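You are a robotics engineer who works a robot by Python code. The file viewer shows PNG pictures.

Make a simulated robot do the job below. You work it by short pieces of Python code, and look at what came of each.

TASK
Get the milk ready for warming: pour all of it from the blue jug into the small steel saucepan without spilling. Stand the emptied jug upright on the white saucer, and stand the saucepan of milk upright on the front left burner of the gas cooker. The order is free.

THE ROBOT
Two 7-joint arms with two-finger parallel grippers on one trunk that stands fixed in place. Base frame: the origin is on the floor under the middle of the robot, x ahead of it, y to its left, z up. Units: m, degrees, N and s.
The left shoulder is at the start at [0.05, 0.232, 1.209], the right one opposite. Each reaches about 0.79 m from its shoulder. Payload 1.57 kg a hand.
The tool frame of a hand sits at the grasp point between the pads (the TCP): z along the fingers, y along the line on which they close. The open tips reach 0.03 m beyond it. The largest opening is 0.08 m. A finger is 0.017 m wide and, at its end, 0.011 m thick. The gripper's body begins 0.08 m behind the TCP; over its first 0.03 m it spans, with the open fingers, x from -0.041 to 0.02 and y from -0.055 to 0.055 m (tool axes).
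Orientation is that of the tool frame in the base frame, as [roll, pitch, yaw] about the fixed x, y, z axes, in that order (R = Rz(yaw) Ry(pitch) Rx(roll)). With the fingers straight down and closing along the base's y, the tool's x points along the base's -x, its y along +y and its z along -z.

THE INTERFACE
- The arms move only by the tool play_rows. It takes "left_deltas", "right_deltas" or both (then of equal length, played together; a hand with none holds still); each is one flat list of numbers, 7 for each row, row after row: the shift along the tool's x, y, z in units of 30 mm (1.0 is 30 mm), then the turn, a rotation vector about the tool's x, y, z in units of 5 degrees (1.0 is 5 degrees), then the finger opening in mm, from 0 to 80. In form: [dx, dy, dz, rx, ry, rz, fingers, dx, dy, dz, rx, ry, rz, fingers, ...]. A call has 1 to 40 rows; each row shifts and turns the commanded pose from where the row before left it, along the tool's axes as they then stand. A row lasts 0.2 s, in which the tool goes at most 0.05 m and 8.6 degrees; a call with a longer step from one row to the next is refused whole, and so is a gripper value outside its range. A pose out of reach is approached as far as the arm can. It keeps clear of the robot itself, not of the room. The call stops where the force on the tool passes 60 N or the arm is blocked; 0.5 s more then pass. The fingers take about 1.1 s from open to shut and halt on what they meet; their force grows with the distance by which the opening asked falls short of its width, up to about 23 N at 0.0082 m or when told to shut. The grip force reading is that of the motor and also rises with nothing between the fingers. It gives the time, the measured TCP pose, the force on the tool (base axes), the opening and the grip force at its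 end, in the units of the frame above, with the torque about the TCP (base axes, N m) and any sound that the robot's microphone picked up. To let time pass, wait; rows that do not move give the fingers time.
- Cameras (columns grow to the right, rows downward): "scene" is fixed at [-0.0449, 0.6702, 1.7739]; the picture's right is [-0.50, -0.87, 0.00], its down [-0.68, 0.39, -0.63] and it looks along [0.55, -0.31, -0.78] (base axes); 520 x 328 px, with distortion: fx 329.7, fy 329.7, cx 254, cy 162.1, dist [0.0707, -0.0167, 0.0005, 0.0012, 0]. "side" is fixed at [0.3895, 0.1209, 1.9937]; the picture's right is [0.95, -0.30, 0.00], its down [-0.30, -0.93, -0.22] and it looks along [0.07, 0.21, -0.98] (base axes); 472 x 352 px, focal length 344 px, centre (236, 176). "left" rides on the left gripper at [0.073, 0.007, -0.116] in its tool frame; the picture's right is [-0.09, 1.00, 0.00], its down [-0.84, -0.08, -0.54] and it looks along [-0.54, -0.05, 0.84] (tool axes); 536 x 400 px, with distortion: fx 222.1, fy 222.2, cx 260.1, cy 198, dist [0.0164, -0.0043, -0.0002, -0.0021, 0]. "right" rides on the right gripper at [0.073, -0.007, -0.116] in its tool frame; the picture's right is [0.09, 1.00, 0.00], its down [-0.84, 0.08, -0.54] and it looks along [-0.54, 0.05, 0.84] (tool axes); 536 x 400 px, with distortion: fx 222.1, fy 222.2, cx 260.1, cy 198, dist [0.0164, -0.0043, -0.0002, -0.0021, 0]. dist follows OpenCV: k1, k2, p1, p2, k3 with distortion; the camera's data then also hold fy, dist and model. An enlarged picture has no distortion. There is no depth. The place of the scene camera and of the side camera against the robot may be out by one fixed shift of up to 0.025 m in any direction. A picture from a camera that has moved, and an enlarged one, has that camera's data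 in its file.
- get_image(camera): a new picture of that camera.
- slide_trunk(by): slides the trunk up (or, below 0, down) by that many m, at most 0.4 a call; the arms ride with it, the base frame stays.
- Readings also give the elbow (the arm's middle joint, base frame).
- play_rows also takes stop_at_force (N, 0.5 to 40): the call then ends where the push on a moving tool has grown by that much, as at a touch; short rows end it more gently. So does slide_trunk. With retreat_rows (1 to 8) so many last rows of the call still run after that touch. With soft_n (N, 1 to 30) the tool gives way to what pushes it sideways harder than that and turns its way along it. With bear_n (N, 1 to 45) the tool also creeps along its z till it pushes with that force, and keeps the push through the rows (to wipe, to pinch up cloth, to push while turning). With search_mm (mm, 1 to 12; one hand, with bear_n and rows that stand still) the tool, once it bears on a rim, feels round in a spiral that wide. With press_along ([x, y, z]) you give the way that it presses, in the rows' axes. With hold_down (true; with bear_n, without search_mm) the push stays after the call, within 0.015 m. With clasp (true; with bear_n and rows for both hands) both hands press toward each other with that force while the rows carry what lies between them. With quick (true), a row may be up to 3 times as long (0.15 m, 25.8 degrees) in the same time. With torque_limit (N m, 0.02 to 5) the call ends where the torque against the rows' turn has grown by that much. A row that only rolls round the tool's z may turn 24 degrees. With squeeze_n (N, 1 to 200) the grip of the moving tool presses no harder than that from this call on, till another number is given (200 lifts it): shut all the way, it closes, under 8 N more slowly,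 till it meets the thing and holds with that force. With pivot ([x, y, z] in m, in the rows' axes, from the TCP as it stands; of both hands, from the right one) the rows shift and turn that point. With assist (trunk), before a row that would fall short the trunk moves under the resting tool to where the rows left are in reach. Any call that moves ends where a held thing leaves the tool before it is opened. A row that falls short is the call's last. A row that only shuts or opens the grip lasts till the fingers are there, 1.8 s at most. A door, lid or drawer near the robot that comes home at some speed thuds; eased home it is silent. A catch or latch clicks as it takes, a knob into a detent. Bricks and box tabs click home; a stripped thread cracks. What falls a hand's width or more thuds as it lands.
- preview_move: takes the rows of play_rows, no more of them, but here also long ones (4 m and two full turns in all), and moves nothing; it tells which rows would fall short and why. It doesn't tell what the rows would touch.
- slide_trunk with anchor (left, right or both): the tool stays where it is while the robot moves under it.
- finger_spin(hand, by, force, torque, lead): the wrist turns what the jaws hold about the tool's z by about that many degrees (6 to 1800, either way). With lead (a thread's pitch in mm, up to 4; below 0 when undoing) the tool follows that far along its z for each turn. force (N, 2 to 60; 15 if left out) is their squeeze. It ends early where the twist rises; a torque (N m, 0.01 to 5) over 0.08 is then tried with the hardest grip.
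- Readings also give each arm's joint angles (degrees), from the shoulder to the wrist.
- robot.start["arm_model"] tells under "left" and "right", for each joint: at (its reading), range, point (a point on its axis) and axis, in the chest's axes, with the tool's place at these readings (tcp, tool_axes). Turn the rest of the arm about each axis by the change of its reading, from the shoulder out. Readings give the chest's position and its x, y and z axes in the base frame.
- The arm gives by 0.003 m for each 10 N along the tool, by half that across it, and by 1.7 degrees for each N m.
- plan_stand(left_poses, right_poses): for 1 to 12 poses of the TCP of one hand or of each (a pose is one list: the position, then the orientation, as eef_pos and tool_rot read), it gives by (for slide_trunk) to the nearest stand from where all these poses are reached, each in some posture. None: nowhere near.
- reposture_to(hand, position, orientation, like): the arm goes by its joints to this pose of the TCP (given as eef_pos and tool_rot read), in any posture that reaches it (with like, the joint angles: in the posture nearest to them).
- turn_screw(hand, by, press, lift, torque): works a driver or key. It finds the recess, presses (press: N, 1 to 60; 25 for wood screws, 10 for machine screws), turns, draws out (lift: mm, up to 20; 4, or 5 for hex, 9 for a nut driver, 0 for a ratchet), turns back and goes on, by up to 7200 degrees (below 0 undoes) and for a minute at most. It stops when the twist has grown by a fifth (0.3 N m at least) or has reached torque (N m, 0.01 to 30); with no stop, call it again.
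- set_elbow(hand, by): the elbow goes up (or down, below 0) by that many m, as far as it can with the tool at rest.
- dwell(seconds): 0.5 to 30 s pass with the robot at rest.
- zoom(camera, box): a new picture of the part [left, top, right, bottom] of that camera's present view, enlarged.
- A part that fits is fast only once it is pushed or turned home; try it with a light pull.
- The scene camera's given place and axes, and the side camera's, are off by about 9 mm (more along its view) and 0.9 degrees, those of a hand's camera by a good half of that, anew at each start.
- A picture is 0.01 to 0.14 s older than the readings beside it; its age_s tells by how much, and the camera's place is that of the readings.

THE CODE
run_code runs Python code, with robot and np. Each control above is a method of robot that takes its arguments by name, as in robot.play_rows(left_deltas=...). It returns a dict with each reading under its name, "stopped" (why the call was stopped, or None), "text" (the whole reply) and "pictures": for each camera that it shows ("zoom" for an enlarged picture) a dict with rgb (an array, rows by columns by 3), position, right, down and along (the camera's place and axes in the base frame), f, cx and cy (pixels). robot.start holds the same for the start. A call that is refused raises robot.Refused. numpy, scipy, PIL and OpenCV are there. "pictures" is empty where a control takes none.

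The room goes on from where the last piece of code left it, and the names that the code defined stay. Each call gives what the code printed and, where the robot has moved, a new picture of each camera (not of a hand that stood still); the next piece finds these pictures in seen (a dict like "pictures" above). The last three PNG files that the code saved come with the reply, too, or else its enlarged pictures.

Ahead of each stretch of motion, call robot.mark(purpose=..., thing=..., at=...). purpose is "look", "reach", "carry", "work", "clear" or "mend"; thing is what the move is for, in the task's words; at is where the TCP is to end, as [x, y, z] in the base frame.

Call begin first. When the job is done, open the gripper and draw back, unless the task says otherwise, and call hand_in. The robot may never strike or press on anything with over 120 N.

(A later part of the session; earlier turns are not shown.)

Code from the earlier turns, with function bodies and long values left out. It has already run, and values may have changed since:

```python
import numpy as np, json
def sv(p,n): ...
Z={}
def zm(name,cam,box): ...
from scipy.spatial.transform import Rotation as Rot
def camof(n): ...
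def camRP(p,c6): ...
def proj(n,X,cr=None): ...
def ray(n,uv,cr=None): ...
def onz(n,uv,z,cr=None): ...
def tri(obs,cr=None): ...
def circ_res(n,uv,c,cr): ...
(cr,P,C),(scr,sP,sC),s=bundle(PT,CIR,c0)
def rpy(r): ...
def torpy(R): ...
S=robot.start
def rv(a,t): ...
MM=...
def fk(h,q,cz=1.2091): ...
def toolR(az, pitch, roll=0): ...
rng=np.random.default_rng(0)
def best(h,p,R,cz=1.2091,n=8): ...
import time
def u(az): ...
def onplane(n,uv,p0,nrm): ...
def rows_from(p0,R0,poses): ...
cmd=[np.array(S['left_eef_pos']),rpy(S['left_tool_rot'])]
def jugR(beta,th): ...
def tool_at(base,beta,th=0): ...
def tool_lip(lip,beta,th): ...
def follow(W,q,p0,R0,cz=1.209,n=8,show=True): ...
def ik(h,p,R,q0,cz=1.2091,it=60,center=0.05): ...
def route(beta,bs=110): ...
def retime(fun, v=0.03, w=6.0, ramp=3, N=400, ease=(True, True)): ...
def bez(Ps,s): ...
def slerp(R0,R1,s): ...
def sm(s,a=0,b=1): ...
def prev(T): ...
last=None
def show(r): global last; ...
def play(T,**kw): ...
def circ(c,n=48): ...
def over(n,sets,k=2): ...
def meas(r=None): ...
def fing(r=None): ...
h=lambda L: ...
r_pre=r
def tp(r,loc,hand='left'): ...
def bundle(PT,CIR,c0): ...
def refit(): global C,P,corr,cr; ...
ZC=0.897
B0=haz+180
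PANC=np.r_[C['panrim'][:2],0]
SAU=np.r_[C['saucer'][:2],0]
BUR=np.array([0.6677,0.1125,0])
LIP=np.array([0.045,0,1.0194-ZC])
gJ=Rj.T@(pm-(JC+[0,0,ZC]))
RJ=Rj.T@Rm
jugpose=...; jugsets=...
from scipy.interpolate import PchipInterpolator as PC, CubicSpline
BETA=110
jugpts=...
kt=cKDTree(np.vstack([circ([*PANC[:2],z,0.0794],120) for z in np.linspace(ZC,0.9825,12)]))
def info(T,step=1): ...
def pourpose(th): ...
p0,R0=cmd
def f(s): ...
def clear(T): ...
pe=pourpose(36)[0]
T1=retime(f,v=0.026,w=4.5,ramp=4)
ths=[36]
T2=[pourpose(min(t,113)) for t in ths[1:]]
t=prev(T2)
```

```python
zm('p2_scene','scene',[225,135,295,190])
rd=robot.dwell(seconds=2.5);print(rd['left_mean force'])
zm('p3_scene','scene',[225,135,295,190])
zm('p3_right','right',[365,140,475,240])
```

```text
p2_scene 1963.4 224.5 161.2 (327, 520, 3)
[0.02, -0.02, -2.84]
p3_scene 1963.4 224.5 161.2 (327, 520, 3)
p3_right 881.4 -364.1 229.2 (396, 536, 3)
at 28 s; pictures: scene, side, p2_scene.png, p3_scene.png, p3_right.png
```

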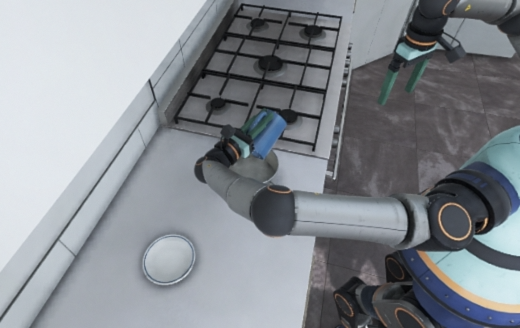

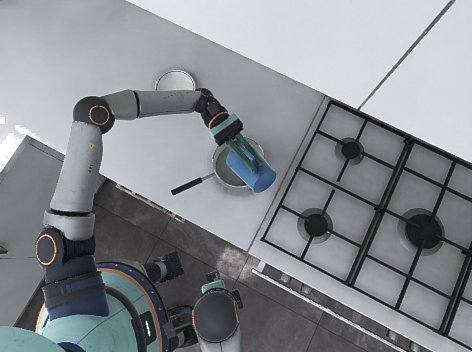

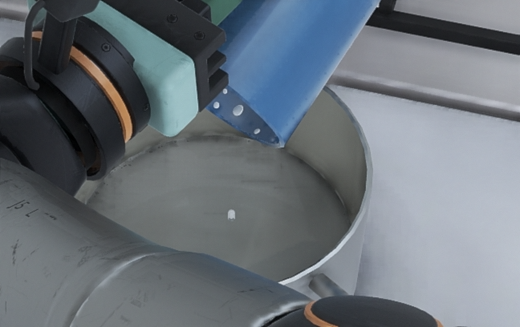

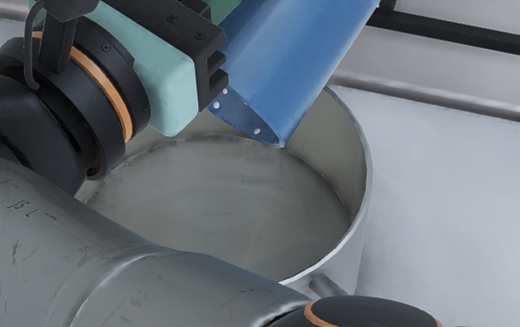

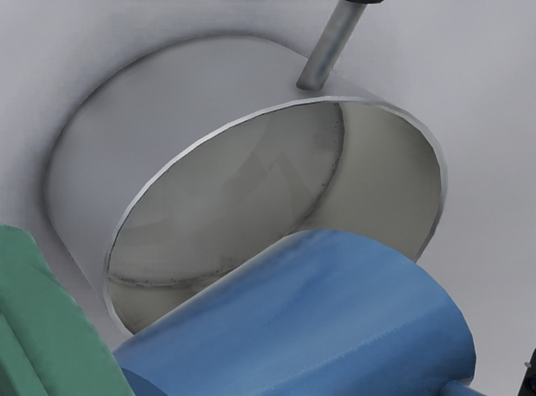

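```python
p0,R0=cmd
BS=110
pe,Re=tool_at(SAU+[0,0,0.918],BS)
def f(s):
    th=113*(1-sm(s,-0.25,0.8))/(1-sm(0,-0.25,0.8))
    return bez([p0,p0-0.055*u(BETA)+[0,0,0.012],p0+0.03*u(BETA)+[0,0,0.0],pe+[0,0,0.15],pe],s),jugR(BETA,th)@RJ,0
T3=retime(f,v=0.038,w=7.5,ramp=3)
info(T3,2);t=prev(T3);print(len(T3),t,clear(T3))
if 'every row' in t and clear(T3)>0.018:
    robot.mark(purpose='carry',thing='blue jug',at=(pe-[0,0,0.014]).tolist())
    r=play(T3)
    zm('s3_scene','scene',[125,205,215,295]);over('s3_scene',jugsets()+[(circ(C['saucer']),(0,255,0))])
    zm('s3_left','left',[160,120,340,300]);over('s3_left',jugsets()+[(circ(C['saucer']),(0,255,0))])
    zm('s3_side','side',[130,45,220,135]);over('s3_side',jugsets()+[(circ(C['saucer']),(0,255,0))])
```

```text
[0.51  0.319 1.136] tilt 111.2 lip o -0.017 z 1.003 low 1.003 clear 0.045
[0.513 0.309 1.139] tilt 99.2 lip o 0.000 z 1.015 low 1.015 clear 0.049
[0.513 0.31  1.14 ] tilt 84.6 lip o 0.031 z 1.034 low 1.029 clear 0.047
[0.509 0.321 1.139] tilt 70.2 lip o 0.066 z 1.058 low 1.022 clear 0.049
[0.501 0.34  1.137] tilt 56.1 lip o 0.104 z 1.084 low 1.021 clear 0.070
[0.491 0.367 1.132] tilt 42.7 lip o 0.141 z 1.111 low 1.025 clear 0.050
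[0.479 0.401 1.126] tilt 30.0 lip o 0.178 z 1.134 low 1.031 clear 0.058
[0.464 0.441 1.116] tilt 18.3 lip o 0.217 z 1.152 low 1.037 clear 0.081
[0.446 0.488 1.101] tilt 8.1 lip o 0.259 z 1.159 low 1.039 clear 0.104
[0.425 0.544 1.075] tilt 1.0 lip o 0.310 z 1.148 low 1.026 clear 0.122
[0.404 0.598 1.031] tilt 0.0 lip o 0.367 z 1.106 low 0.983 clear 0.159
[0.396 0.621 0.975] tilt 0.0 lip o 0.391 z 1.050 low 0.928 clear 0.179
24 every row is in reach 0.04305063877018561
{'clock': 33.6, 'left_eef_pos': [0.3943, 0.6239, 0.9649], 'left_tool_rot': [-180.0, 17.6, -69.9], 'left_force': [-0.1, -0.2, -3.1], 'left_ft_torque': [-0.16, -0.06, -0.02], 'left_opening': 0.0121, 'left_gripper_force': 23.2, 'left_joint angles': [-46.6, 123.2, 3.5, 70.8, -66.9, 60.7, -76.3], 'left_elbow': [0.1843, 0.4765, 1.3019], "left joints allow a turn about the tool's z of": [100.0, -270.0], 'chest position': [0.0001, -0.0003, 1.209]}
err mm [-1.2  2.6 -0.5] deg [-0.25 -0.19  0.27]
s3_scene 1214.3 566.1 -156.4 (327, 520, 3)
s3_left 489.7 289.5 171.4 (396, 536, 3)
s3_side 1344.0 474.6 512.4 (352, 472, 3)
at 34 s; pictures: scene, left, side, s3_scene.png, s3_left.png, s3_side.png
```

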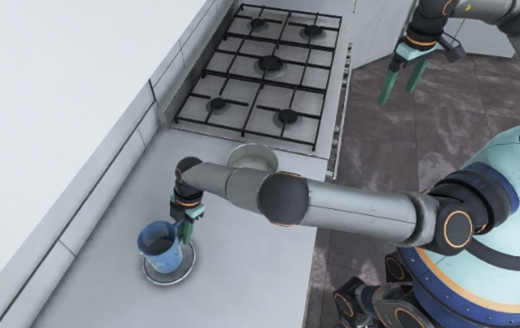

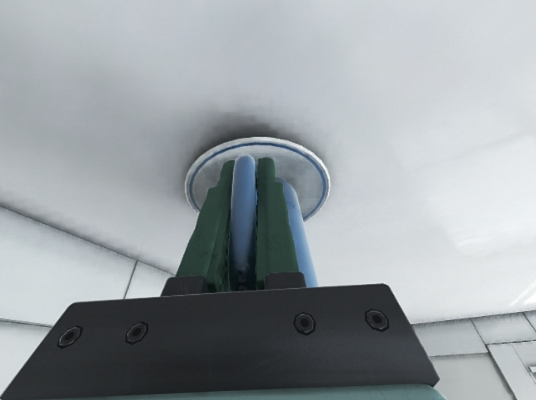

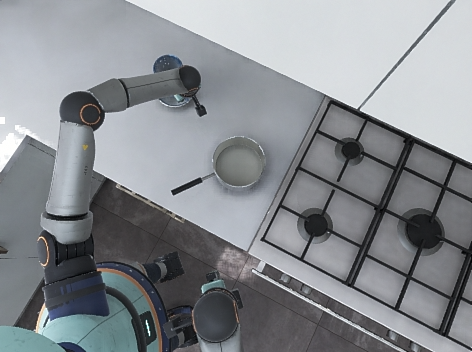

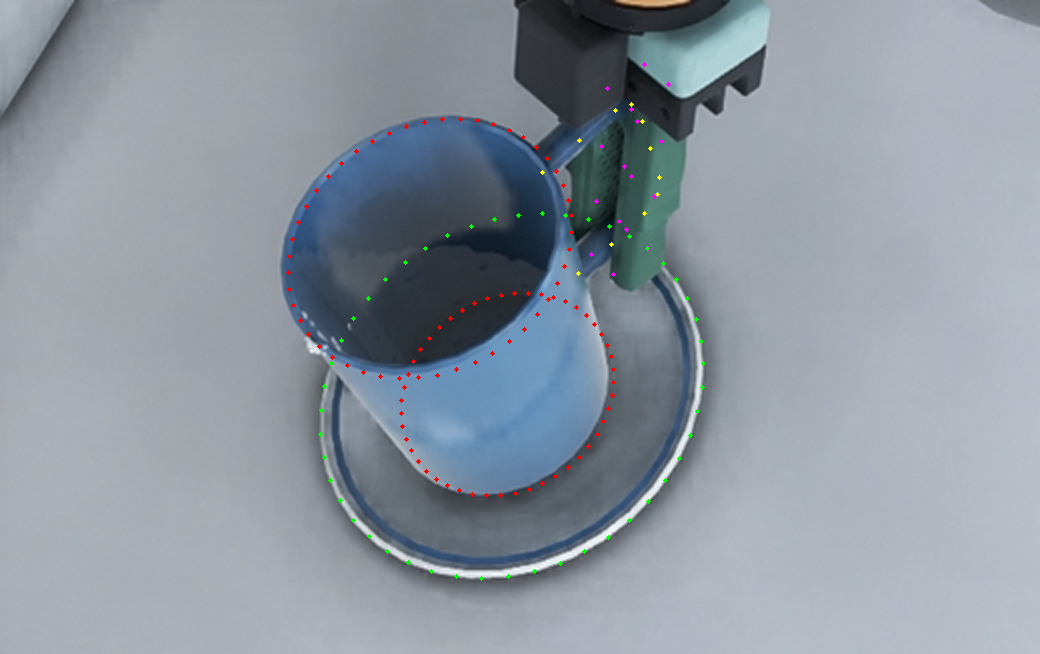

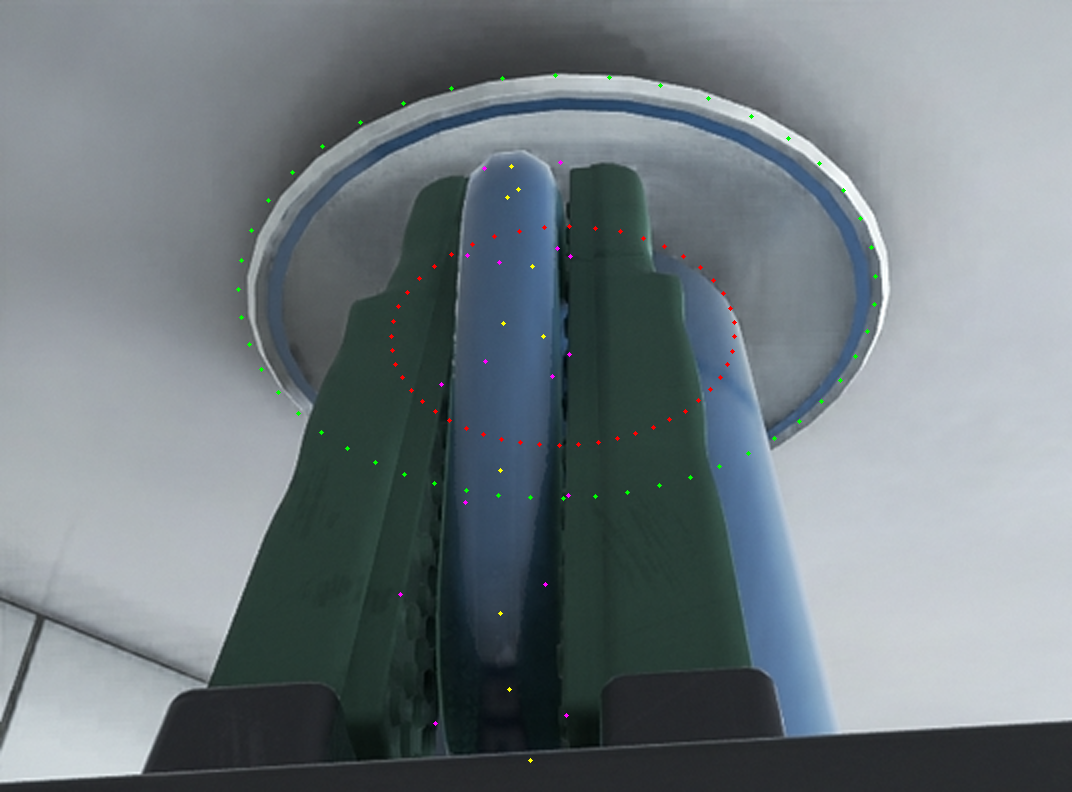

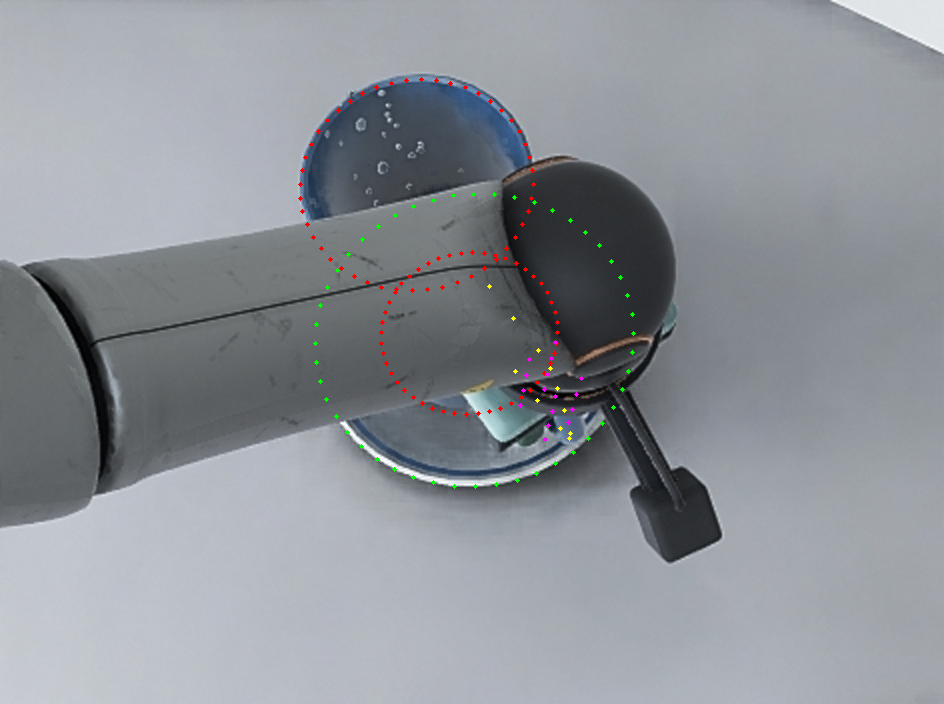

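```python
p0,R0=cmd
dz=np.cumsum([0.003,0.004,0.003,0.002]+[0.0012]*7)
T=[(p0+np.array([-0.0005,-0.0026,0])*min(1,d/0.009)-[0,0,d],R0,0) for d in dz]
r=play(T,stop_at_force=2.0)
print(jugpose()[0],SAU)
zm('s4_scene','scene',[125,205,215,295]);over('s4_scene',jugsets()+[(circ(C['saucer']),(0,255,0))])
```

```text
clock: 35.7
left_eef_pos: [0.3931, 0.6177, 0.9514]
left_tool_rot: [180.0, 18.1, -70.0]
left_force: [-0.8, -0.6, -2.0]
left_ft_torque: [-0.11, -0.01, 0.03]
left_opening: 0.0121
left_gripper_force: 23.0
left_joint angles: [-48.8, 123.5, 3.6, 71.7, -67.4, 58.6, -74.5]
left_elbow: [0.1871, 0.4783, 1.301]
right_eef_pos: [0.3459, 0.0299, 1.2362]
right_tool_rot: [180.0, 0.0, 180.0]
right_force: [0.5, -0.7, 0.4]
right_ft_torque: [-0.01, 0.0, -0.03]
right_opening: 0.0799
right_gripper_force: 0.1
right_joint angles: [120.0, 5.0, -78.9, 82.7, -61.0, 105.7, -95.3]
right_elbow: [0.3045, -0.2382, 1.3582]
left joints allow a turn about the tool's z of: [100.0, -270.0]
trunk travel left (down, up): [-0.377, 0.065]
chest position: [0.0001, -0.0004, 1.209]
chest axes: [[1.0, 0.0, -0.0001], [0.0, 1.0, -0.0002], [0.0001, 0.0002, 1.0]]
stopped in row 8 (left hand): the force on the tool changed by as much as was asked; the commanded pose now lies on the row's line, as far along as the tool got
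err mm [0. 0. 0.] deg [0. 0. 0.]
[0.3692 0.6821 0.9042] [0.3718 0.6856 0.    ]
s4_scene 1214.3 566.1 -156.4 (327, 520, 3)
at 36 s; pictures: scene, left, side, s4_scene.png
```

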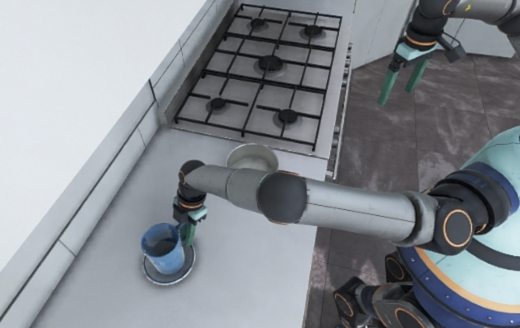

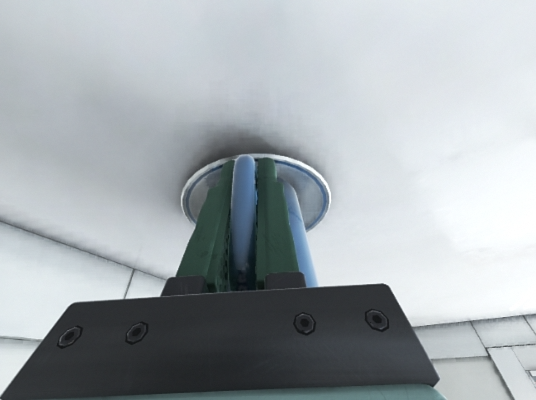

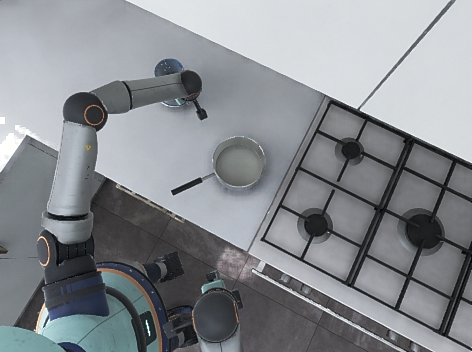

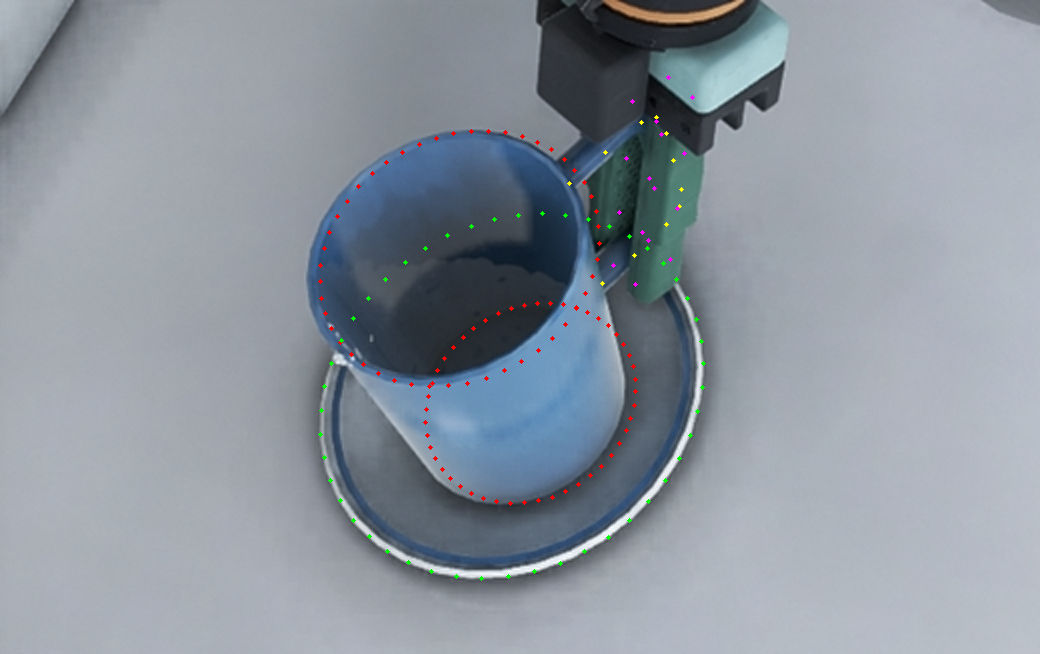

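```python
HG,HH=P['G'],P['H'];hv=(HH-HG)/np.linalg.norm(HH-HG)
paz=np.degrees(np.arctan2(hv[1],hv[0]));ppt=-np.degrees(np.arcsin(hv[2]));print(paz,ppt,np.linalg.norm(HH-HG),np.degrees(np.arctan2(*(PANC-HG)[1::-1])))
GP=HG+0.068*hv
p0,R0=cmd
up=p0-0.11*R0[:,2]
q0=last['left_joint angles']
def panroute(roll,daz=-2,eaz=-15):
    Rg=toolR(paz+daz,ppt,roll)
    pre=GP-0.015*hv+0.05*u(paz+90)
    off=GP-(PANC+[0,0,ZC]);Rz=rv([0,0,1],np.radians(eaz-paz))
    pb=BUR+[0,0,0.935]+Rz@off
    W=[(up,R0)]
    for s in (0.25,0.5,0.75,1): W.append((bez([up,up+[0,-0.05,0.02],pre+[0,0.08,0],pre],s),slerp(R0,Rg,s)))
    W+=[(GP,Rg),(GP+[0.02,-0.01,0.065],Rg),(pb+[0,0,0.03],Rz@Rg),(pb,Rz@Rg),(pb-0.12*(Rz@Rg)[:,2],Rz@Rg)]
    return W
for roll in (-90,90):
    W=panroute(roll)
    print(roll,np.degrees(Rot.from_matrix(R0.T@W[4][1]).magnitude()))
    follow(W,q0,p0,R0)
    print(prev([(p,R,50) for p,R in W]))
    print(robot.plan_stand(left_poses=[[*map(float,p),*map(float,torpy(R))] for p,R in W[4:]])['text'])
```

```text
8.869986589270503 4.082989947264265 0.09621795455632844 9.10733275165714
-90 177.26572581792416
[0.405 0.586 1.056] [-33. 125.   6.  77. -70.  74. -72.] 20 0.0 [0.16 0.47 1.34]
[0.392 0.544 1.053] [ -31.  130.    4.  108. -107.   77.  -63.] 17 0.0 [0.16 0.46 1.36]
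[0.362 0.496 1.027] [ -46.  133.    2.  132. -146.   96.  -57.] 12 0.0 [0.21 0.45 1.33]
[0.333 0.442 0.998] [ -66.  147.   -6.  141. -164.  115.  -59.] 0 0.0519 [0.28 0.39 1.29]
[0.32  0.384 0.983] [ -66.  147.   -1.  144. -164.  115.  -95.] 0 0.2004 [0.28 0.39 1.29]
[0.343 0.337 0.982] [ -66.  147.    9.  144. -164.  115. -104.] 0 0.1977 [0.29 0.39 1.29]
[0.363 0.327 1.047] [ -62.  147.   14.  144. -164.  115. -111.] 0 0.1763 [0.28 0.39 1.31]
[0.519 0.151 1.05 ] [ -62.  147.   43.  131. -164.   81. -139.] 0 0.2338 [0.28 0.38 1.32]
[0.519 0.151 1.02 ] [ -64.  147.   41.  128. -164.   80. -136.] 0 0.1696 [0.28 0.38 1.31]
[0.405 0.186 1.029] [ -51.  147.   21.  144. -164.   93. -117.] 0 0.237 [0.26 0.39 1.35]
left hand would fall short: row 4, 5, 6, 7, 8, 9, 10 (row 4: joint 1, 2, 5 at its end (1 is at the shoulder); short by 0.021 m and 13.0 degrees; another posture of the arm reaches the last pose; with assist the robot looks for a place from which the rows are in reach)
by: None
90 90.22088187465303
[0.405 0.586 1.056] [-33. 125.   6.  77. -70.  74. -72.] 20 0.0 [0.16 0.47 1.34]
[0.392 0.544 1.053] [  5. 114. -18. 107. -93.  61. -54.] 24 0.0 [0.06 0.5  1.32]
[0.362 0.496 1.027] [  33.  119.  -57.  131. -135.   37.  -21.] 13 0.0 [-0.01  0.5   1.32]
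[0.333 0.442 0.998] [ 120.  141. -137.  142. -161.   36.  -51.] 2 0.0 [-0.13  0.43  1.09]
[0.32  0.384 0.983] [ 121.  147. -147.  134. -164.    1.  -63.] 0 0.06 [-0.15  0.4   1.07]
[0.343 0.337 0.982] [ 124.  147. -147.  140. -164.   11.  -63.] 0 0.0779 [-0.14  0.4   1.06]
[0.363 0.327 1.047] [ 133.  147. -147.  144. -164.   23.  -61.] 0 0.0744 [-0.11  0.4   1.03]
[0.519 0.151 1.05 ] [   1.   -3.   -3.  124. -159.   43. -110.] 0 0.1222 [0.08 0.22 0.92]
[0.519 0.151 1.02 ] [  -2.   -4.   -1.  121. -154.   37. -117.] 6 0.0 [0.06 0.21 0.91]
[0.405 0.186 1.029] [ -26.    2.    4.  142. -144.   35. -119.] 2 0.0 [-0.06  0.24  0.94]
left hand would fall short: row 7, 8 (row 7: joint 4 at its end (1 is at the shoulder); short by 0.041 m and 0.0 degrees; another posture of the arm reaches the last pose; with assist the robot looks for a place from which the rows are in reach)
by: None
at 36 s; pictures: scene, side
```

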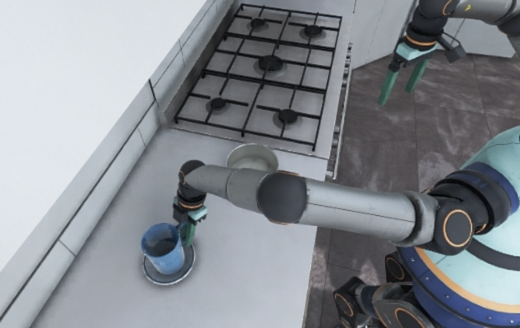

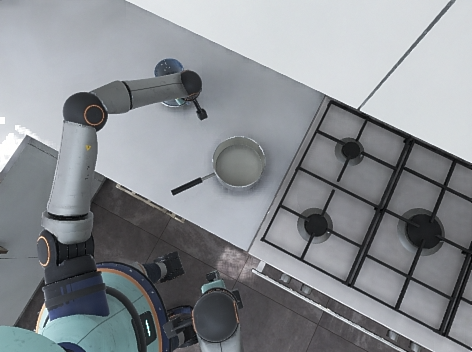

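```python
Z['f2_left']=r_pre['pictures']['left'] if 'left' in r_pre['pictures'] else None
if Z['f2_left'] is not None: print('inner corner',onz('f2_left',[(362,248),(536,234),(473,0)],0.897))
Rg=toolR(paz-2,ppt,90)
W=panroute(90)
for p,R in W[4:]: print(np.round(p,3),robot.plan_stand(left_poses=[[*map(float,p),*map(float,torpy(R))]])['text'])
for cz in (1.209,1.269):
    print('cz',cz)
    q=ik('left',GP,Rg,[-40,20,5,135,-110,-20,-130],cz,center=0)[0]
    for k in range(9):
        pp,RR,pts,axs=fk('left',q,cz)
        print(np.round(q),np.round(pts[3],2))
        for _ in range(4):
            pp,RR,pts,axs=fk('left',q,cz)
            J=np.r_[np.cross(axs,pp-pts).T,axs.T];nv=np.linalg.svd(J)[2][-1]
            if nv[1]<0:nv=-nv
            q=ik('left',GP,Rg,q+6*nv,cz,center=0)[0]
```

```text
[0.32  0.384 0.983] by: 0.0
[0.343 0.337 0.982] by: 0.0
[0.363 0.327 1.047] by: None
[0.519 0.151 1.05 ] by: 0.0
[0.519 0.151 1.02 ] by: 0.0
[0.405 0.186 1.029] by: 0.0
cz 1.209
[ -41.   -8.   25.  139. -117.   20. -142.] [-0.13  0.2   0.97]
[ -44.   -1.   21.  139. -130.   13. -126.] [-0.14  0.23  0.98]
[ -45.    3.   19.  139. -145.   10. -108.] [-0.15  0.26  0.99]
[ -46.    6.   18.  139. -162.    9.  -91.] [-0.15  0.27  0.99]
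[ -46.    7.   18.  139. -164.    9.  -88.] [-0.15  0.27  0.99]
[ -46.    7.   18.  139. -164.    9.  -88.] [-0.15  0.27  0.99]
[ -46.    7.   18.  139. -164.    9.  -88.] [-0.15  0.27  0.99]
[ -46.    7.   18.  139. -164.    9.  -88.] [-0.15  0.27  0.99]
[ -46.    7.   18.  139. -164.    9.  -88.] [-0.15  0.27  0.99]
cz 1.269
[ -47.   13.   11.  127. -108.   -8. -144.] [-0.14  0.3   1.06]
[ -48.   23.    6.  127.  -94.  -18. -153.] [-0.14  0.35  1.07]
[ -49.   38.   -2.  127.  -87.  -33. -154.] [-0.11  0.41  1.1 ]
[ -46.   53.  -12.  127.  -81.  -48. -151.] [-0.07  0.46  1.13]
[ -39.   65.  -25.  127.  -77.  -61. -148.] [-0.02  0.49  1.15]
[ -26.   72.  -41.  127.  -74.  -70. -146.] [0.02 0.51 1.17]
[ -11.   75.  -59.  127.  -72.  -75. -144.] [0.04 0.51 1.18]
[   5.   77.  -76.  127.  -70.  -79. -143.] [0.06 0.51 1.18]
[  21.   77.  -94.  127.  -69.  -82. -142.] [0.08 0.52 1.19]
at 36 s; pictures: scene, side
```

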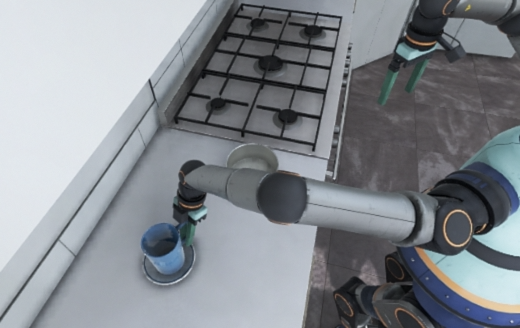

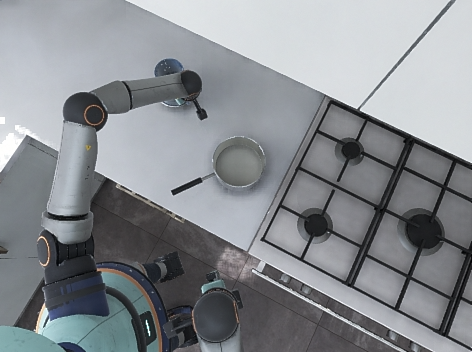

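```python
def ik2(p,R,q0,cz=1.209,W=np.ones(7),it=8):
    q=np.array(q0,float);lo,hi=MM['left']['rng'].T;lo=lo+3;hi=hi-3
    for k in range(it):
        pp,RR,pts,axs=fk('left',q,cz)
        e=np.r_[p-pp,0.3*Rot.from_matrix(R@RR.T).as_rotvec()]
        if np.linalg.norm(e)<2e-5:break
        J=np.r_[np.cross(axs,pp-pts).T,0.3*axs.T];w=W.copy()
        for _ in range(3):
            dq=(w[:,None]*J.T)@np.linalg.solve((J*w)@J.T+1e-5*np.eye(6),e)
            bad=((q>=hi-1e-6)&(dq>0))|((q<=lo+1e-6)&(dq<0))
            if not (bad&(w>0)).any():break
            w[bad]=0
        n=np.abs(dq).max()
        if n>0.1:dq*=0.1/n
        q=np.clip(q+np.degrees(dq),lo,hi)
    return q,np.linalg.norm(e),pts
def fol2(Wp,q,p0,R0,cz=1.209,W=np.ones(7),n=10,show=True):
    for p,R,*_ in Wp:
        ee=0
        for s in np.linspace(0,1,n+1)[1:]:
            q,e,pts=ik2(p0+(p-p0)*s,slerp(R0,R,s),q,cz,W);ee=max(ee,e)
        if show: print(np.round(p,3),np.round(q),round(ee,4),np.round(pts[3],2))
        p0,R0=p,R
    return q
for Wt in (np.ones(7),np.array([.5,.5,1,1,1,1,1]),np.array([.25,.25,.5,.5,1,1,1]),np.array([1,1,1,1,.5,.5,.5])):
    print(Wt,np.round(fol2(T2[1:],[-58.9,143.9,53.7,74.3,-48.8,69,-45.3],*T2[0][:2],W=Wt,n=1,show=False)),np.round(fol2(T3[1:],[-63.1,118.4,27.1,73.4,40.1,78.3,-124.4],*T3[0][:2],W=Wt,n=2,show=False)))
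def panroute(daz=-2,eaz=-15,mid=(0,0.08,0)):
    Rg=toolR(paz+daz,ppt,90)
    pre=GP-0.012*hv+0.05*u(paz+90)
    off=GP-(PANC+[0,0,ZC])
    def pp(c,az):
        Rz=rv([0,0,1],np.radians(az-paz));return c+Rz@off,Rz@Rg
    W=[(up,R0)]
    for s in np.linspace(0,1,9)[1:]: W.append((bez([up,up+[0,-0.05,0.02],pre+mid,pre],s),slerp(R0,Rg,s)))
    W+=[(GP,Rg),pp(PANC+[0.004,0,ZC+0.015],paz-4),pp(PANC+[0.025,-0.015,ZC+0.06],paz-14),pp(BUR+[0,0,0.965],eaz),pp(BUR+[0,0,0.935],eaz)]
    W.append((W[-1][0]-0.12*W[-1][1][:,2],W[-1][1]))
    return W
W=panroute()
fol2(W,q0,p0,R0)
print(prev([(p,R,50) for p,R in W]))
```

```text
[1. 1. 1. 1. 1. 1. 1.] [ -63.  119.   26.   73.   41.   79. -125.] [-48. 132.  -8.  71. -53.  53. -81.]
[0.5 0.5 1.  1.  1.  1.  1. ] [ -63.  119.   26.   73.   41.   79. -125.] [-48. 133.  -9.  71. -51.  52. -82.]
[0.25 0.25 0.5  0.5  1.   1.   1.  ] [ -63.  119.   26.   73.   41.   79. -125.] [-47. 126.  -0.  71. -62.  58. -77.]
[1.  1.  1.  1.  0.5 0.5 0.5] [ -63.  119.   26.   73.   41.   79. -125.] [-48. 132.  -8.  71. -53.  53. -81.]
[0.405 0.586 1.056] [-33. 129.   1.  77. -65.  71. -74.] 0.0 [0.17 0.46 1.35]
[0.401 0.566 1.059] [-17. 125.  -7.  92. -74.  61. -65.] 0.0 [0.12 0.47 1.36]
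[0.392 0.544 1.053] [ -2. 124. -20. 107. -85.  49. -54.] 0.0 [0.08 0.48 1.37]
[0.379 0.521 1.042] [   8.  126.  -34.  120. -105.   35.  -37.] 0.0 [0.04 0.48 1.37]
[0.364 0.496 1.027] [  25.  121.  -52.  131. -138.   33.  -14.] 0.0 [0.   0.49 1.34]
[0.349 0.47  1.011] [  70.  117.  -95.  139. -161.   38.  -15.] 0.0 [-0.06  0.5   1.25]
[0.336 0.442 0.997] [ 120.  141. -137.  141. -161.   36.  -51.] 0.0024 [-0.13  0.43  1.09]
[0.327 0.414 0.987] [ 118.  144. -138.  141. -161.   23.  -54.] 0.0358 [-0.15  0.42  1.09]
[0.323 0.384 0.983] [ 119.  144. -144.  132. -161.    1.  -59.] 0.0637 [-0.15  0.41  1.08]
[0.343 0.337 0.982] [ 120.  144. -144.  140. -161.   11.  -59.] 0.0829 [-0.14  0.41  1.08]
[0.345 0.347 0.997] [ 120.  144. -144.  139. -161.    8.  -60.] 0.0805 [-0.14  0.41  1.08]
[0.366 0.359 1.042] [ 122.  141. -144.  139. -161.    5.  -58.] 0.0528 [-0.13  0.43  1.08]
[0.519 0.151 1.05 ] [  49.   82.  -58.  136. -161.   32.  -22.] 0.1299 [0.1  0.52 1.19]
[0.519 0.151 1.02 ] [  -2.    3.   -6.  121. -159.   35. -106.] 0.0984 [0.06 0.24 0.91]
[0.405 0.186 1.029] [ -26.   10.    0.  141. -152.   30. -107.] 0.0042 [-0.06  0.28  0.94]
every row is in reach
at 36 s; pictures: scene, side
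```

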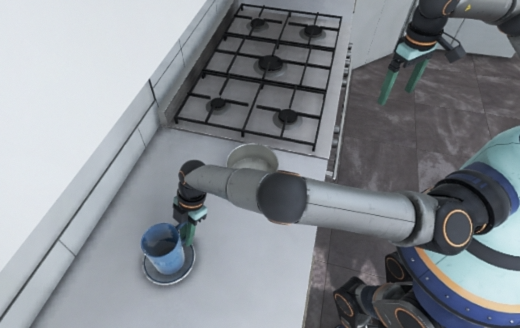

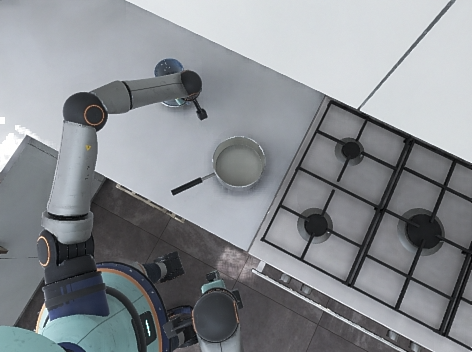

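```python
qup=ik2(up,R0,q0,it=30)[0]
pre=GP-0.012*hv+0.055*u(paz+90)+[0,0,0.0]
Rg=toolR(paz-2,ppt,90)
for seed in ([-30,70,-35,138,-75,-65,-145],[-48,45,-5,138,-85,-40,-153]):
    qt=ik('left',pre,Rg,seed,center=0)[0];print('target',np.round(qt))
    for s in np.linspace(0,1,11):
        pp,RR,pts,axs=fk('left',qup+(qt-qup)*s)
        print(np.round(pp,3),'z',np.round(RR[:,2],2),'wrist',np.round(pts[5],2),'elbow',np.round(pts[3],2),'cam',np.round(pp+RR@[0.085,0,-0.12],2))
    fol2(W[9:],qt,pre,Rg)
Z['full_scene']=S['pictures']['scene']
pcam,Rcam=meas(r_pre)
Z['f2_left']=dict(Z['j2_left'],f=222.1,cx=260.1,cy=198)
print('inner corner',onz('f2_left',[(362,248),(536,234),(473,0)],0.897))
```

```text
target [ -46.  103.  -33.  135.  -67.  -90. -127.]
[0.405 0.586 1.056] z [-0.11  0.29 -0.95] wrist [0.43 0.52 1.26] elbow [0.17 0.46 1.35] cam [0.45 0.47 1.14]
[0.42  0.573 1.003] z [ 0.05  0.24 -0.97] wrist [0.41 0.52 1.21] elbow [0.16 0.47 1.34] cam [0.43 0.46 1.1 ]
[0.429 0.55  0.957] z [ 0.2   0.16 -0.97] wrist [0.39 0.52 1.16] elbow [0.16 0.48 1.33] cam [0.41 0.45 1.06]
[0.432 0.52  0.921] z [ 0.35  0.06 -0.93] wrist [0.36 0.51 1.12] elbow [0.16 0.49 1.32] cam [0.38 0.43 1.03]
[0.429 0.485 0.897] z [ 0.49 -0.05 -0.87] wrist [0.33 0.49 1.08] elbow [0.15 0.49 1.3 ] cam [0.36 0.41 1.  ]
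[0.422 0.45  0.887] z [ 0.62 -0.14 -0.77] wrist [0.29 0.48 1.05] elbow [0.14 0.5  1.29] cam [0.33 0.38 0.98]
[0.41  0.419 0.889] z [ 0.74 -0.19 -0.64] wrist [0.26 0.46 1.02] elbow [0.14 0.5  1.28] cam [0.3  0.36 0.97]
[0.395 0.396 0.903] z [ 0.84 -0.2  -0.5 ] wrist [0.22 0.44 1.01] elbow [0.13 0.51 1.27] cam [0.27 0.34 0.96]
[0.376 0.382 0.925] z [ 0.93 -0.15 -0.34] wrist [0.18 0.41 1.  ] elbow [0.12 0.51 1.26] cam [0.25 0.32 0.97]
[0.352 0.381 0.953] z [ 0.98 -0.04 -0.2 ] wrist [0.15 0.39 0.99] elbow [0.11 0.52 1.25] cam [0.23 0.3  0.98]
[0.322 0.389 0.983] z [ 0.99  0.12 -0.07] wrist [0.11 0.36 1.  ] elbow [0.1  0.52 1.24] cam [0.21 0.29 0.99]
[0.343 0.337 0.982] [ -43.   82.  -22.  139.  -67.  -73. -149.] 0.0 [0.03 0.52 1.16]
[0.345 0.347 0.997] [ -45.   99.  -25.  139.  -65.  -81. -136.] 0.0 [0.09 0.52 1.22]
[0.366 0.359 1.042] [ -34.  123.  -38.  139.  -67.  -83. -114.] 0.0 [0.15 0.49 1.32]
[0.519 0.151 1.05 ] [ -63.  144.   26.  126.  -27.  -70. -128.] 0.0162 [0.28 0.4  1.3 ]
[0.519 0.151 1.02 ] [ -63.  144.   22.  126.  -30.  -68. -125.] 0.0363 [0.27 0.4  1.3 ]
[0.405 0.186 1.029] [ -63.  144.    6.  141.  -43.  -89. -124.] 0.0328 [0.27 0.4  1.3 ]
target [ -65.   37.   21.  135.  -82.  -24. -147.]
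[0.405 0.586 1.056] z [-0.11  0.29 -0.95] wrist [0.43 0.52 1.26] elbow [0.17 0.46 1.35] cam [0.45 0.47 1.14]
[0.398 0.559 0.979] z [-0.02  0.14 -0.99] wrist [0.4  0.53 1.19] elbow [0.15 0.49 1.32] cam [0.42 0.46 1.09]
[0.388 0.521 0.917] z [ 0.07 -0.02 -1.  ] wrist [0.37 0.52 1.13] elbow [0.13 0.51 1.28] cam [0.38 0.44 1.04]
[0.379 0.476 0.873] z [ 0.19 -0.17 -0.97] wrist [0.34 0.51 1.08] elbow [0.11 0.52 1.24] cam [0.35 0.41 1.  ]
[0.371 0.431 0.848] z [ 0.33 -0.3  -0.9 ] wrist [0.3  0.49 1.04] elbow [0.07 0.53 1.2 ] cam [0.32 0.39 0.98]
[0.366 0.392 0.842] z [ 0.47 -0.38 -0.79] wrist [0.27 0.47 1.01] elbow [0.04 0.52 1.17] cam [0.29 0.36 0.96]
[0.363 0.363 0.852] z [ 0.63 -0.41 -0.66] wrist [0.23 0.45 0.99] elbow [0.   0.52 1.15] cam [0.26 0.33 0.95]
[0.361 0.348 0.874] z [ 0.78 -0.37 -0.51] wrist [0.2  0.43 0.98] elbow [-0.04  0.5   1.12] cam [0.24 0.31 0.95]
[0.356 0.349 0.906] z [ 0.9  -0.26 -0.36] wrist [0.17 0.4  0.98] elbow [-0.08  0.48  1.11] cam [0.23 0.3  0.96]
[0.344 0.364 0.943] z [ 0.97 -0.09 -0.21] wrist [0.14 0.38 0.99] elbow [-0.12  0.45  1.1 ] cam [0.22 0.29 0.97]
[0.322 0.389 0.983] z [ 0.99  0.12 -0.07] wrist [0.11 0.36 1.  ] elbow [-0.15  0.42  1.09] cam [0.21 0.29 0.99]
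[0.343 0.337 0.982] [ -54.   39.    7.  139.  -69.  -32. -169.] 0.0 [-0.12  0.42  1.06]
[0.345 0.347 0.997] [ -59.   42.   15.  139.  -68.  -26. -164.] 0.0 [-0.12  0.43  1.08]
[0.366 0.359 1.042] [ -63.   47.   34.  139.  -56.  -11. -162.] 0.0 [-0.11  0.45  1.11]
[0.519 0.151 1.05 ] [  64.   57.  -93.  124.  -29.  -53. -169.] 0.0 [0.21 0.47 1.13]
[0.519 0.151 1.02 ] [  60.   55.  -94.  121.  -36.  -53. -165.] 0.0 [0.21 0.46 1.12]
[0.405 0.186 1.029] [  50.   72.  -97.  141.  -50.  -60. -162.] 0.0042 [0.13 0.51 1.14]
inner corner [[-0.14    0.6737  0.897 ]
 [-0.4328  0.3944  0.897 ]
 [ 0.2016  0.3346  0.897 ]]
at 36 s; pictures: none, as the robot has not moved
```

```python
off=GP-(PANC+[0,0,ZC])
def mk(roll,cz,x,n=24):
    Rg=toolR(paz-2,ppt,roll)
    pre=GP-0.012*hv+0.05*u(paz+90)
    w=Rot.from_matrix(Rg@R0.T).as_rotvec()
    if roll==-90 and w[1]>0 and False: pass
    if x[9]>0: w=w*(1-2*np.pi/np.linalg.norm(w))
    def f(s): return bez([up,up+[0,-0.05,0.02]+x[6:9]*[1,0,1],pre+[0,0.08,0.01],pre],s),Rot.from_rotvec(bez([np.zeros(3),w/3+x[:3],2*w/3+x[3:6],w],s)).as_matrix()@R0,50
    def pp(c,az):
        Rz=rv([0,0,1],np.radians(az-paz));return c+Rz@off,Rz@Rg
    rest=[(GP,Rg),pp(PANC+[0.004,0,ZC+0.015],paz-3),pp(PANC+[0.025,-0.015,ZC+0.06],paz-12),pp(BUR+[0,0,0.965],-15),pp(BUR+[0,0,0.935],-15)]
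    return f,rest
def ev(roll,cz,x,show=False):
    f,rest=mk(roll,cz,x)
    q=ik2(up,R0,q0,cz,it=40)[0];Q=[q];E=0
    L=[f(s)[:2] for s in np.linspace(0,1,25)[1:]]
    for (p,R),n in zip(rest,(3,1,3,10,1)):
        a,b=L[-1];L+=[(a+(p-a)*s,slerp(b,R,s)) for s in np.linspace(0,1,n+1)[1:]]
    for i,(p,R) in enumerate(L):
        q,e,pts=ik2(p,R,q,cz,it=8);Q.append(q);E=max(E,e)
        if show and i%3==2: print(np.round(p,3),np.round(R[:,2],2),np.round(q),round(e,4),np.round(pts[3],2))
        if E>0.02 and not show: return 1e4-i
    Q=np.array(Q);d=np.diff(Q,axis=0);lo,hi=MM['left']['rng'].T
    mg=np.minimum(Q-lo,hi-Q)
    return np.sqrt((d**2).sum()*len(d))+E*2e4+8*np.clip(15-mg.min(0),0,None).sum()
t0=time.time();res={}
for roll,cz,alt in [(90,1.209,0),(90,1.27,0),(-90,1.209,1),(-90,1.27,1)]:
    x=np.r_[np.zeros(9),alt];b=ev(roll,cz,x);b0=b
    for k in range(110):
        y=x+np.r_[rng.normal(size=6)*(0.45 if k<60 else 0.2),rng.normal(size=3)*0.01,0];y[:6]=np.clip(y[:6],-1,1);y[6:9]=np.clip(y[6:9],-0.02,0.03)
        c=ev(roll,cz,y)
        if c<b:x,b=y,c
    res[roll,cz]=x;print(roll,cz,round(b0),round(b),np.round(x,2),round(time.time()-t0));ev(roll,cz,x,True)
```

```text
90 1.209 9981 564 [-0.87 -0.18  0.34 -0.36 -0.35  0.02  0.   -0.01 -0.02  0.  ] 3
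[0.401 0.566 1.053] [ 0.14  0.05 -0.99] [-14. 115.  -4.  83. -64.  67. -74.] 0.0 [0.1  0.5  1.33]
[0.392 0.544 1.046] [ 0.38 -0.08 -0.92] [ 16. 111. -31.  94. -61.  54. -75.] 0.0 [0.04 0.51 1.31]
[0.379 0.521 1.036] [ 0.58 -0.12 -0.8 ] [ 33. 117. -55. 107. -54.  32. -84.] 0.0 [-0.    0.5   1.31]
[0.364 0.496 1.023] [ 0.75 -0.1  -0.66] [ 45. 120. -74. 119. -51.  12. -95.] 0.0 [-0.04  0.5   1.31]
[0.349 0.47  1.011] [ 0.87 -0.05 -0.5 ] [  57.  121.  -93.  128.  -57.   -7. -104.] 0.0 [-0.06  0.49  1.28]
[0.336 0.442 0.999] [ 0.94  0.01 -0.34] [  60.  119. -109.  134.  -67.  -29. -111.] 0.0 [-0.06  0.5   1.27]
[0.327 0.414 0.989] [ 0.98  0.07 -0.19] [  61.  111. -121.  136.  -71.  -51. -122.] 0.0 [-0.03  0.51  1.24]
[0.323 0.384 0.983] [ 0.99  0.12 -0.07] [  61.   98. -131.  136.  -72.  -73. -135.] 0.0 [0.02 0.53 1.21]
[0.343 0.337 0.982] [ 0.99  0.12 -0.07] [  62.   85. -131.  139.  -64.  -83. -144.] 0.0 [0.08 0.52 1.18]
[0.359 0.351 1.027] [ 1.   -0.04 -0.07] [  68.  104. -123.  141.  -68.  -54. -138.] 0.0 [-0.    0.52  1.22]
[0.396 0.313 1.044] [ 0.99 -0.13 -0.07] [  71.   97. -117.  141.  -58.  -50. -145.] 0.0 [0.03 0.53 1.21]
[0.443 0.252 1.046] [ 0.98 -0.19 -0.07] [  74.   80. -114.  138.  -44.  -55. -155.] 0.0 [0.11 0.52 1.18]
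[0.489 0.192 1.049] [ 0.97 -0.25 -0.07] [  77.   65. -111.  131.  -35.  -58. -159.] 0.0 [0.19 0.49 1.17]
[0.519 0.151 1.02 ] [ 0.95 -0.29 -0.07] [  74.   54. -110.  121.  -36.  -58. -157.] 0.0 [0.23 0.46 1.15]
90 1.27 9982 459 [-0.68 -0.92  0.3   0.02  0.37 -1.   -0.   -0.01 -0.02  0.  ] 6
[0.401 0.566 1.054] [ 0.32  0.11 -0.94] [ -5. 112. -21.  95. -76.  45. -66.] 0.0 [0.08 0.51 1.37]
[0.391 0.544 1.047] [ 0.58  0.02 -0.82] [ 16. 114. -49. 106. -70.  20. -77.] 0.0 [0.03 0.51 1.38]
[0.378 0.521 1.037] [ 0.71 -0.04 -0.7 ] [ 33. 113. -69. 112. -66.   6. -95.] 0.0 [0.   0.51 1.36]
[0.363 0.496 1.025] [ 0.79 -0.06 -0.61] [  48.  113.  -88.  117.  -70.   -2. -108.] 0.0 [-0.02  0.51  1.34]
[0.348 0.47  1.011] [ 0.84 -0.06 -0.53] [  44.  113.  -93.  122.  -72.  -17. -118.] 0.0 [-0.02  0.51  1.34]
[0.335 0.442 0.999] [ 0.9  -0.04 -0.44] [  41.  109. -100.  126.  -71.  -34. -130.] 0.0 [-0.    0.52  1.33]
[0.326 0.414 0.989] [ 0.96  0.01 -0.29] [  39.  100. -108.  127.  -72.  -55. -134.] 0.0 [0.02 0.53 1.29]
[0.323 0.384 0.983] [ 0.99  0.12 -0.07] [  36.   84. -114.  124.  -72.  -83. -130.] 0.0 [0.07 0.52 1.23]
[0.343 0.337 0.982] [ 0.99  0.12 -0.07] [  38.   76. -112.  127.  -67.  -86. -140.] 0.0 [0.1  0.51 1.2 ]
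[0.359 0.351 1.027] [ 1.   -0.04 -0.07] [  44.   90. -110.  131.  -73.  -68. -133.] 0.0 [0.06 0.53 1.25]
[0.396 0.313 1.044] [ 0.99 -0.13 -0.07] [  48.   87. -105.  131.  -67.  -59. -138.] 0.0 [0.07 0.53 1.24]
[0.443 0.252 1.046] [ 0.98 -0.19 -0.07] [  52.   75. -101.  129.  -56.  -58. -149.] 0.0 [0.12 0.51 1.21]
[0.489 0.192 1.049] [ 0.97 -0.25 -0.07] [  56.   62.  -99.  123.  -47.  -56. -156.] 0.0 [0.18 0.48 1.18]
[0.519 0.151 1.02 ] [ 0.95 -0.29 -0.07] [  56.   51.  -98.  112.  -47.  -54. -155.] 0.0 [0.21 0.45 1.16]
-90 1.209 9978 533 [-0.91 -0.16 -0.17 -0.97 -0.07 -1.    0.01  0.    0.03  1.  ] 9
[0.403 0.566 1.068] [ 0.04 -0.26 -0.96] [-34. 116.  11.  60. -44.  84. -84.] 0.0 [0.14 0.5  1.31]
[0.394 0.544 1.067] [ 0.24 -0.64 -0.73] [-37. 104.  17.  54. -26.  90. -84.] 0.0 [0.11 0.52 1.26]
[0.381 0.521 1.058] [ 0.42 -0.81 -0.41] [-33.  89.  20.  59. -18.  89. -78.] 0.0 [0.07 0.53 1.2 ]
[0.366 0.496 1.042] [ 0.58 -0.81 -0.11] [-35.  69.  31.  71. -19.  83. -68.] 0.0 [0.01 0.51 1.12]
[0.35  0.47  1.024] [ 0.73 -0.68  0.08] [-41.  54.  36.  84. -15.  70. -64.] 0.0 [-0.04  0.48  1.08]
[0.337 0.442 1.006] [ 0.86 -0.48  0.16] [-47.  41.  36. 100. -12.  54. -60.] 0.0 [-0.1   0.43  1.05]
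[0.327 0.414 0.991] [ 0.97 -0.2   0.11] [-53.  29.  33. 117.  -9.  31. -56.] 0.0 [-0.14  0.38  1.04]
[0.323 0.384 0.983] [ 0.99  0.12 -0.07] [-54.  16.  26. 136.  -6.  -2. -54.] 0.0 [-0.17  0.32  1.03]
[0.343 0.337 0.982] [ 0.99  0.12 -0.07] [-48.  11.  17. 139. -12.  -8. -59.] 0.0 [-0.15  0.29  1.  ]
[0.359 0.351 1.027] [ 1.   -0.04 -0.07] [-51.  30.  27. 141.  -0. -10. -51.] 0.0 [-0.13  0.39  1.04]
[0.396 0.313 1.044] [ 0.99 -0.13 -0.07] [-41.  39.  19. 141.   1. -18. -50.] 0.0 [-0.08  0.42  1.03]
[0.443 0.252 1.046] [ 0.98 -0.19 -0.07] [-20.  39.   0. 138.  -2. -29. -52.] 0.0 [-0.01  0.42  0.99]
[0.489 0.192 1.049] [ 0.97 -0.25 -0.07] [ -1.  33. -15. 131.  -3. -35. -56.] 0.0 [0.06 0.39 0.96]
[0.519 0.151 1.02 ] [ 0.95 -0.29 -0.07] [  5.  27. -23. 121.  -7. -31. -57.] 0.0 [0.09 0.36 0.94]
-90 1.27 566 371 [ 0.19 -0.23  0.02 -1.    0.97 -0.21  0.01 -0.02  0.03  1.  ] 12
[0.406 0.566 1.067] [-0.02  0.04 -1.  ] [-36. 120.   4.  74. -57.  67. -65.] 0.0 [0.15 0.49 1.38]
[0.398 0.544 1.066] [ 0.07 -0.29 -0.96] [-35. 112.   8.  69. -44.  73. -62.] 0.0 [0.13 0.51 1.35]
[0.386 0.521 1.056] [ 0.2  -0.59 -0.78] [-36. 101.  11.  65. -30.  78. -58.] 0.0 [0.1  0.52 1.31]
[0.37  0.496 1.041] [ 0.39 -0.77 -0.5 ] [-33.  83.  15.  68. -27.  79. -49.] 0.0 [0.05 0.53 1.23]
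[0.353 0.47  1.023] [ 0.61 -0.76 -0.22] [-40.  65.  26.  77. -24.  72. -40.] 0.0 [-0.01  0.5   1.17]
[0.338 0.442 1.005] [ 0.82 -0.57 -0.03] [-46.  48.  30.  91. -19.  57. -37.] 0.0 [-0.07  0.46  1.12]
[0.327 0.414 0.991] [ 0.96 -0.27  0.01] [-49.  30.  28. 107. -17.  36. -39.] 0.0 [-0.13  0.39  1.09]
[0.323 0.384 0.983] [ 0.99  0.12 -0.07] [-49.  10.  22. 124. -21.   8. -46.] 0.0 [-0.15  0.29  1.07]
[0.343 0.337 0.982] [ 0.99  0.12 -0.07] [-45.   5.  15. 127. -25.   3. -51.] 0.0 [-0.14  0.26  1.05]
[0.359 0.351 1.027] [ 1.   -0.04 -0.07] [-48.  25.  19. 131. -17.  -1. -42.] 0.0 [-0.13  0.36  1.08]
[0.396 0.313 1.044] [ 0.99 -0.13 -0.07] [-40.  33.  12. 131. -16.  -8. -41.] 0.0 [-0.09  0.4   1.07]
[0.443 0.252 1.046] [ 0.98 -0.19 -0.07] [-23.  35.  -4. 129. -17. -18. -44.] 0.0 [-0.03  0.4   1.04]
[0.489 0.192 1.049] [ 0.97 -0.25 -0.07] [ -7.  32. -18. 123. -16. -24. -47.] 0.0 [0.04 0.38 1.02]
[0.519 0.151 1.02 ] [ 0.95 -0.29 -0.07] [  0.  25. -24. 112. -19. -20. -48.] 0.0 [0.07 0.35 1.  ]
at 36 s; pictures: none, as the robot has not moved
```

```python
robot.mark(purpose='clear',thing='blue jug',at=(p0+[0,0,0.06]).tolist())
pd=p0-[0,0,0.0008]
r=play([(pd,R0,0),(pd,R0,42)])
if not r['stopped'] and np.linalg.norm(r['left_force'])<3 and r['left_opening']>0.035:
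    zm('s5_scene','scene',[125,205,215,295])
    r=robot.slide_trunk(by=0.06);cmd[0]=cmd[0]+[0,0,0.06];show(r)
    zm('s6_scene','scene',[125,205,215,295])
    over('s6_scene',[(circ([*SAU[:2],0.904+LIP[2],0.045]),(255,0,0)),(circ([*SAU[:2],0.904,0.038]),(255,0,0)),(circ(C['saucer']),(0,255,0)),(fing(),(255,0,255))])
```

```text
{'clock': 36.5, 'left_eef_pos': [0.3929, 0.6185, 0.9517], 'left_tool_rot': [180.0, 18.1, -70.0], 'left_force': [-0.5, 0.6, 0.0], 'left_ft_torque': [0.04, 0.04, 0.03], 'left_opening': 0.0419, 'left_gripper_force': 0.1, 'left_joint angles': [-49.1, 123.5, 3.8, 71.6, -67.4, 58.5, -74.5], 'left_elbow': [0.1882, 0.4793, 1.3009], "left joints allow a turn about the tool's z of": [100.0, -270.0], 'chest position': [-0.0001, -0.0007, 1.209]}
err mm [-0.2  0.8  1.1] deg [0. 0. 0.]
s5_scene 1214.3 566.1 -156.4 (327, 520, 3)
{'clock': 37.8, 'left_eef_pos': [0.3943, 0.6193, 1.0102], 'left_tool_rot': [180.0, 18.1, -70.0], 'left_force': [-0.2, 0.1, 1.8], 'left_ft_torque': [-0.01, 0.01, -0.01], 'left_opening': 0.0419, 'left_gripper_force': 0.1, 'left_joint angles': [-49.2, 123.7, 3.7, 71.5, -67.1, 58.4, -74.6], 'left_elbow': [0.1875, 0.4742, 1.3595], 'chest position': [-0.0003, -0.0003, 1.2685]}
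err mm [ 1.2  1.6 -0.4] deg [0. 0. 0.]
s6_scene 1214.3 566.1 -156.4 (327, 520, 3)
at 38 s; pictures: scene, right, left, side, s5_scene.png, s6_scene.png
```

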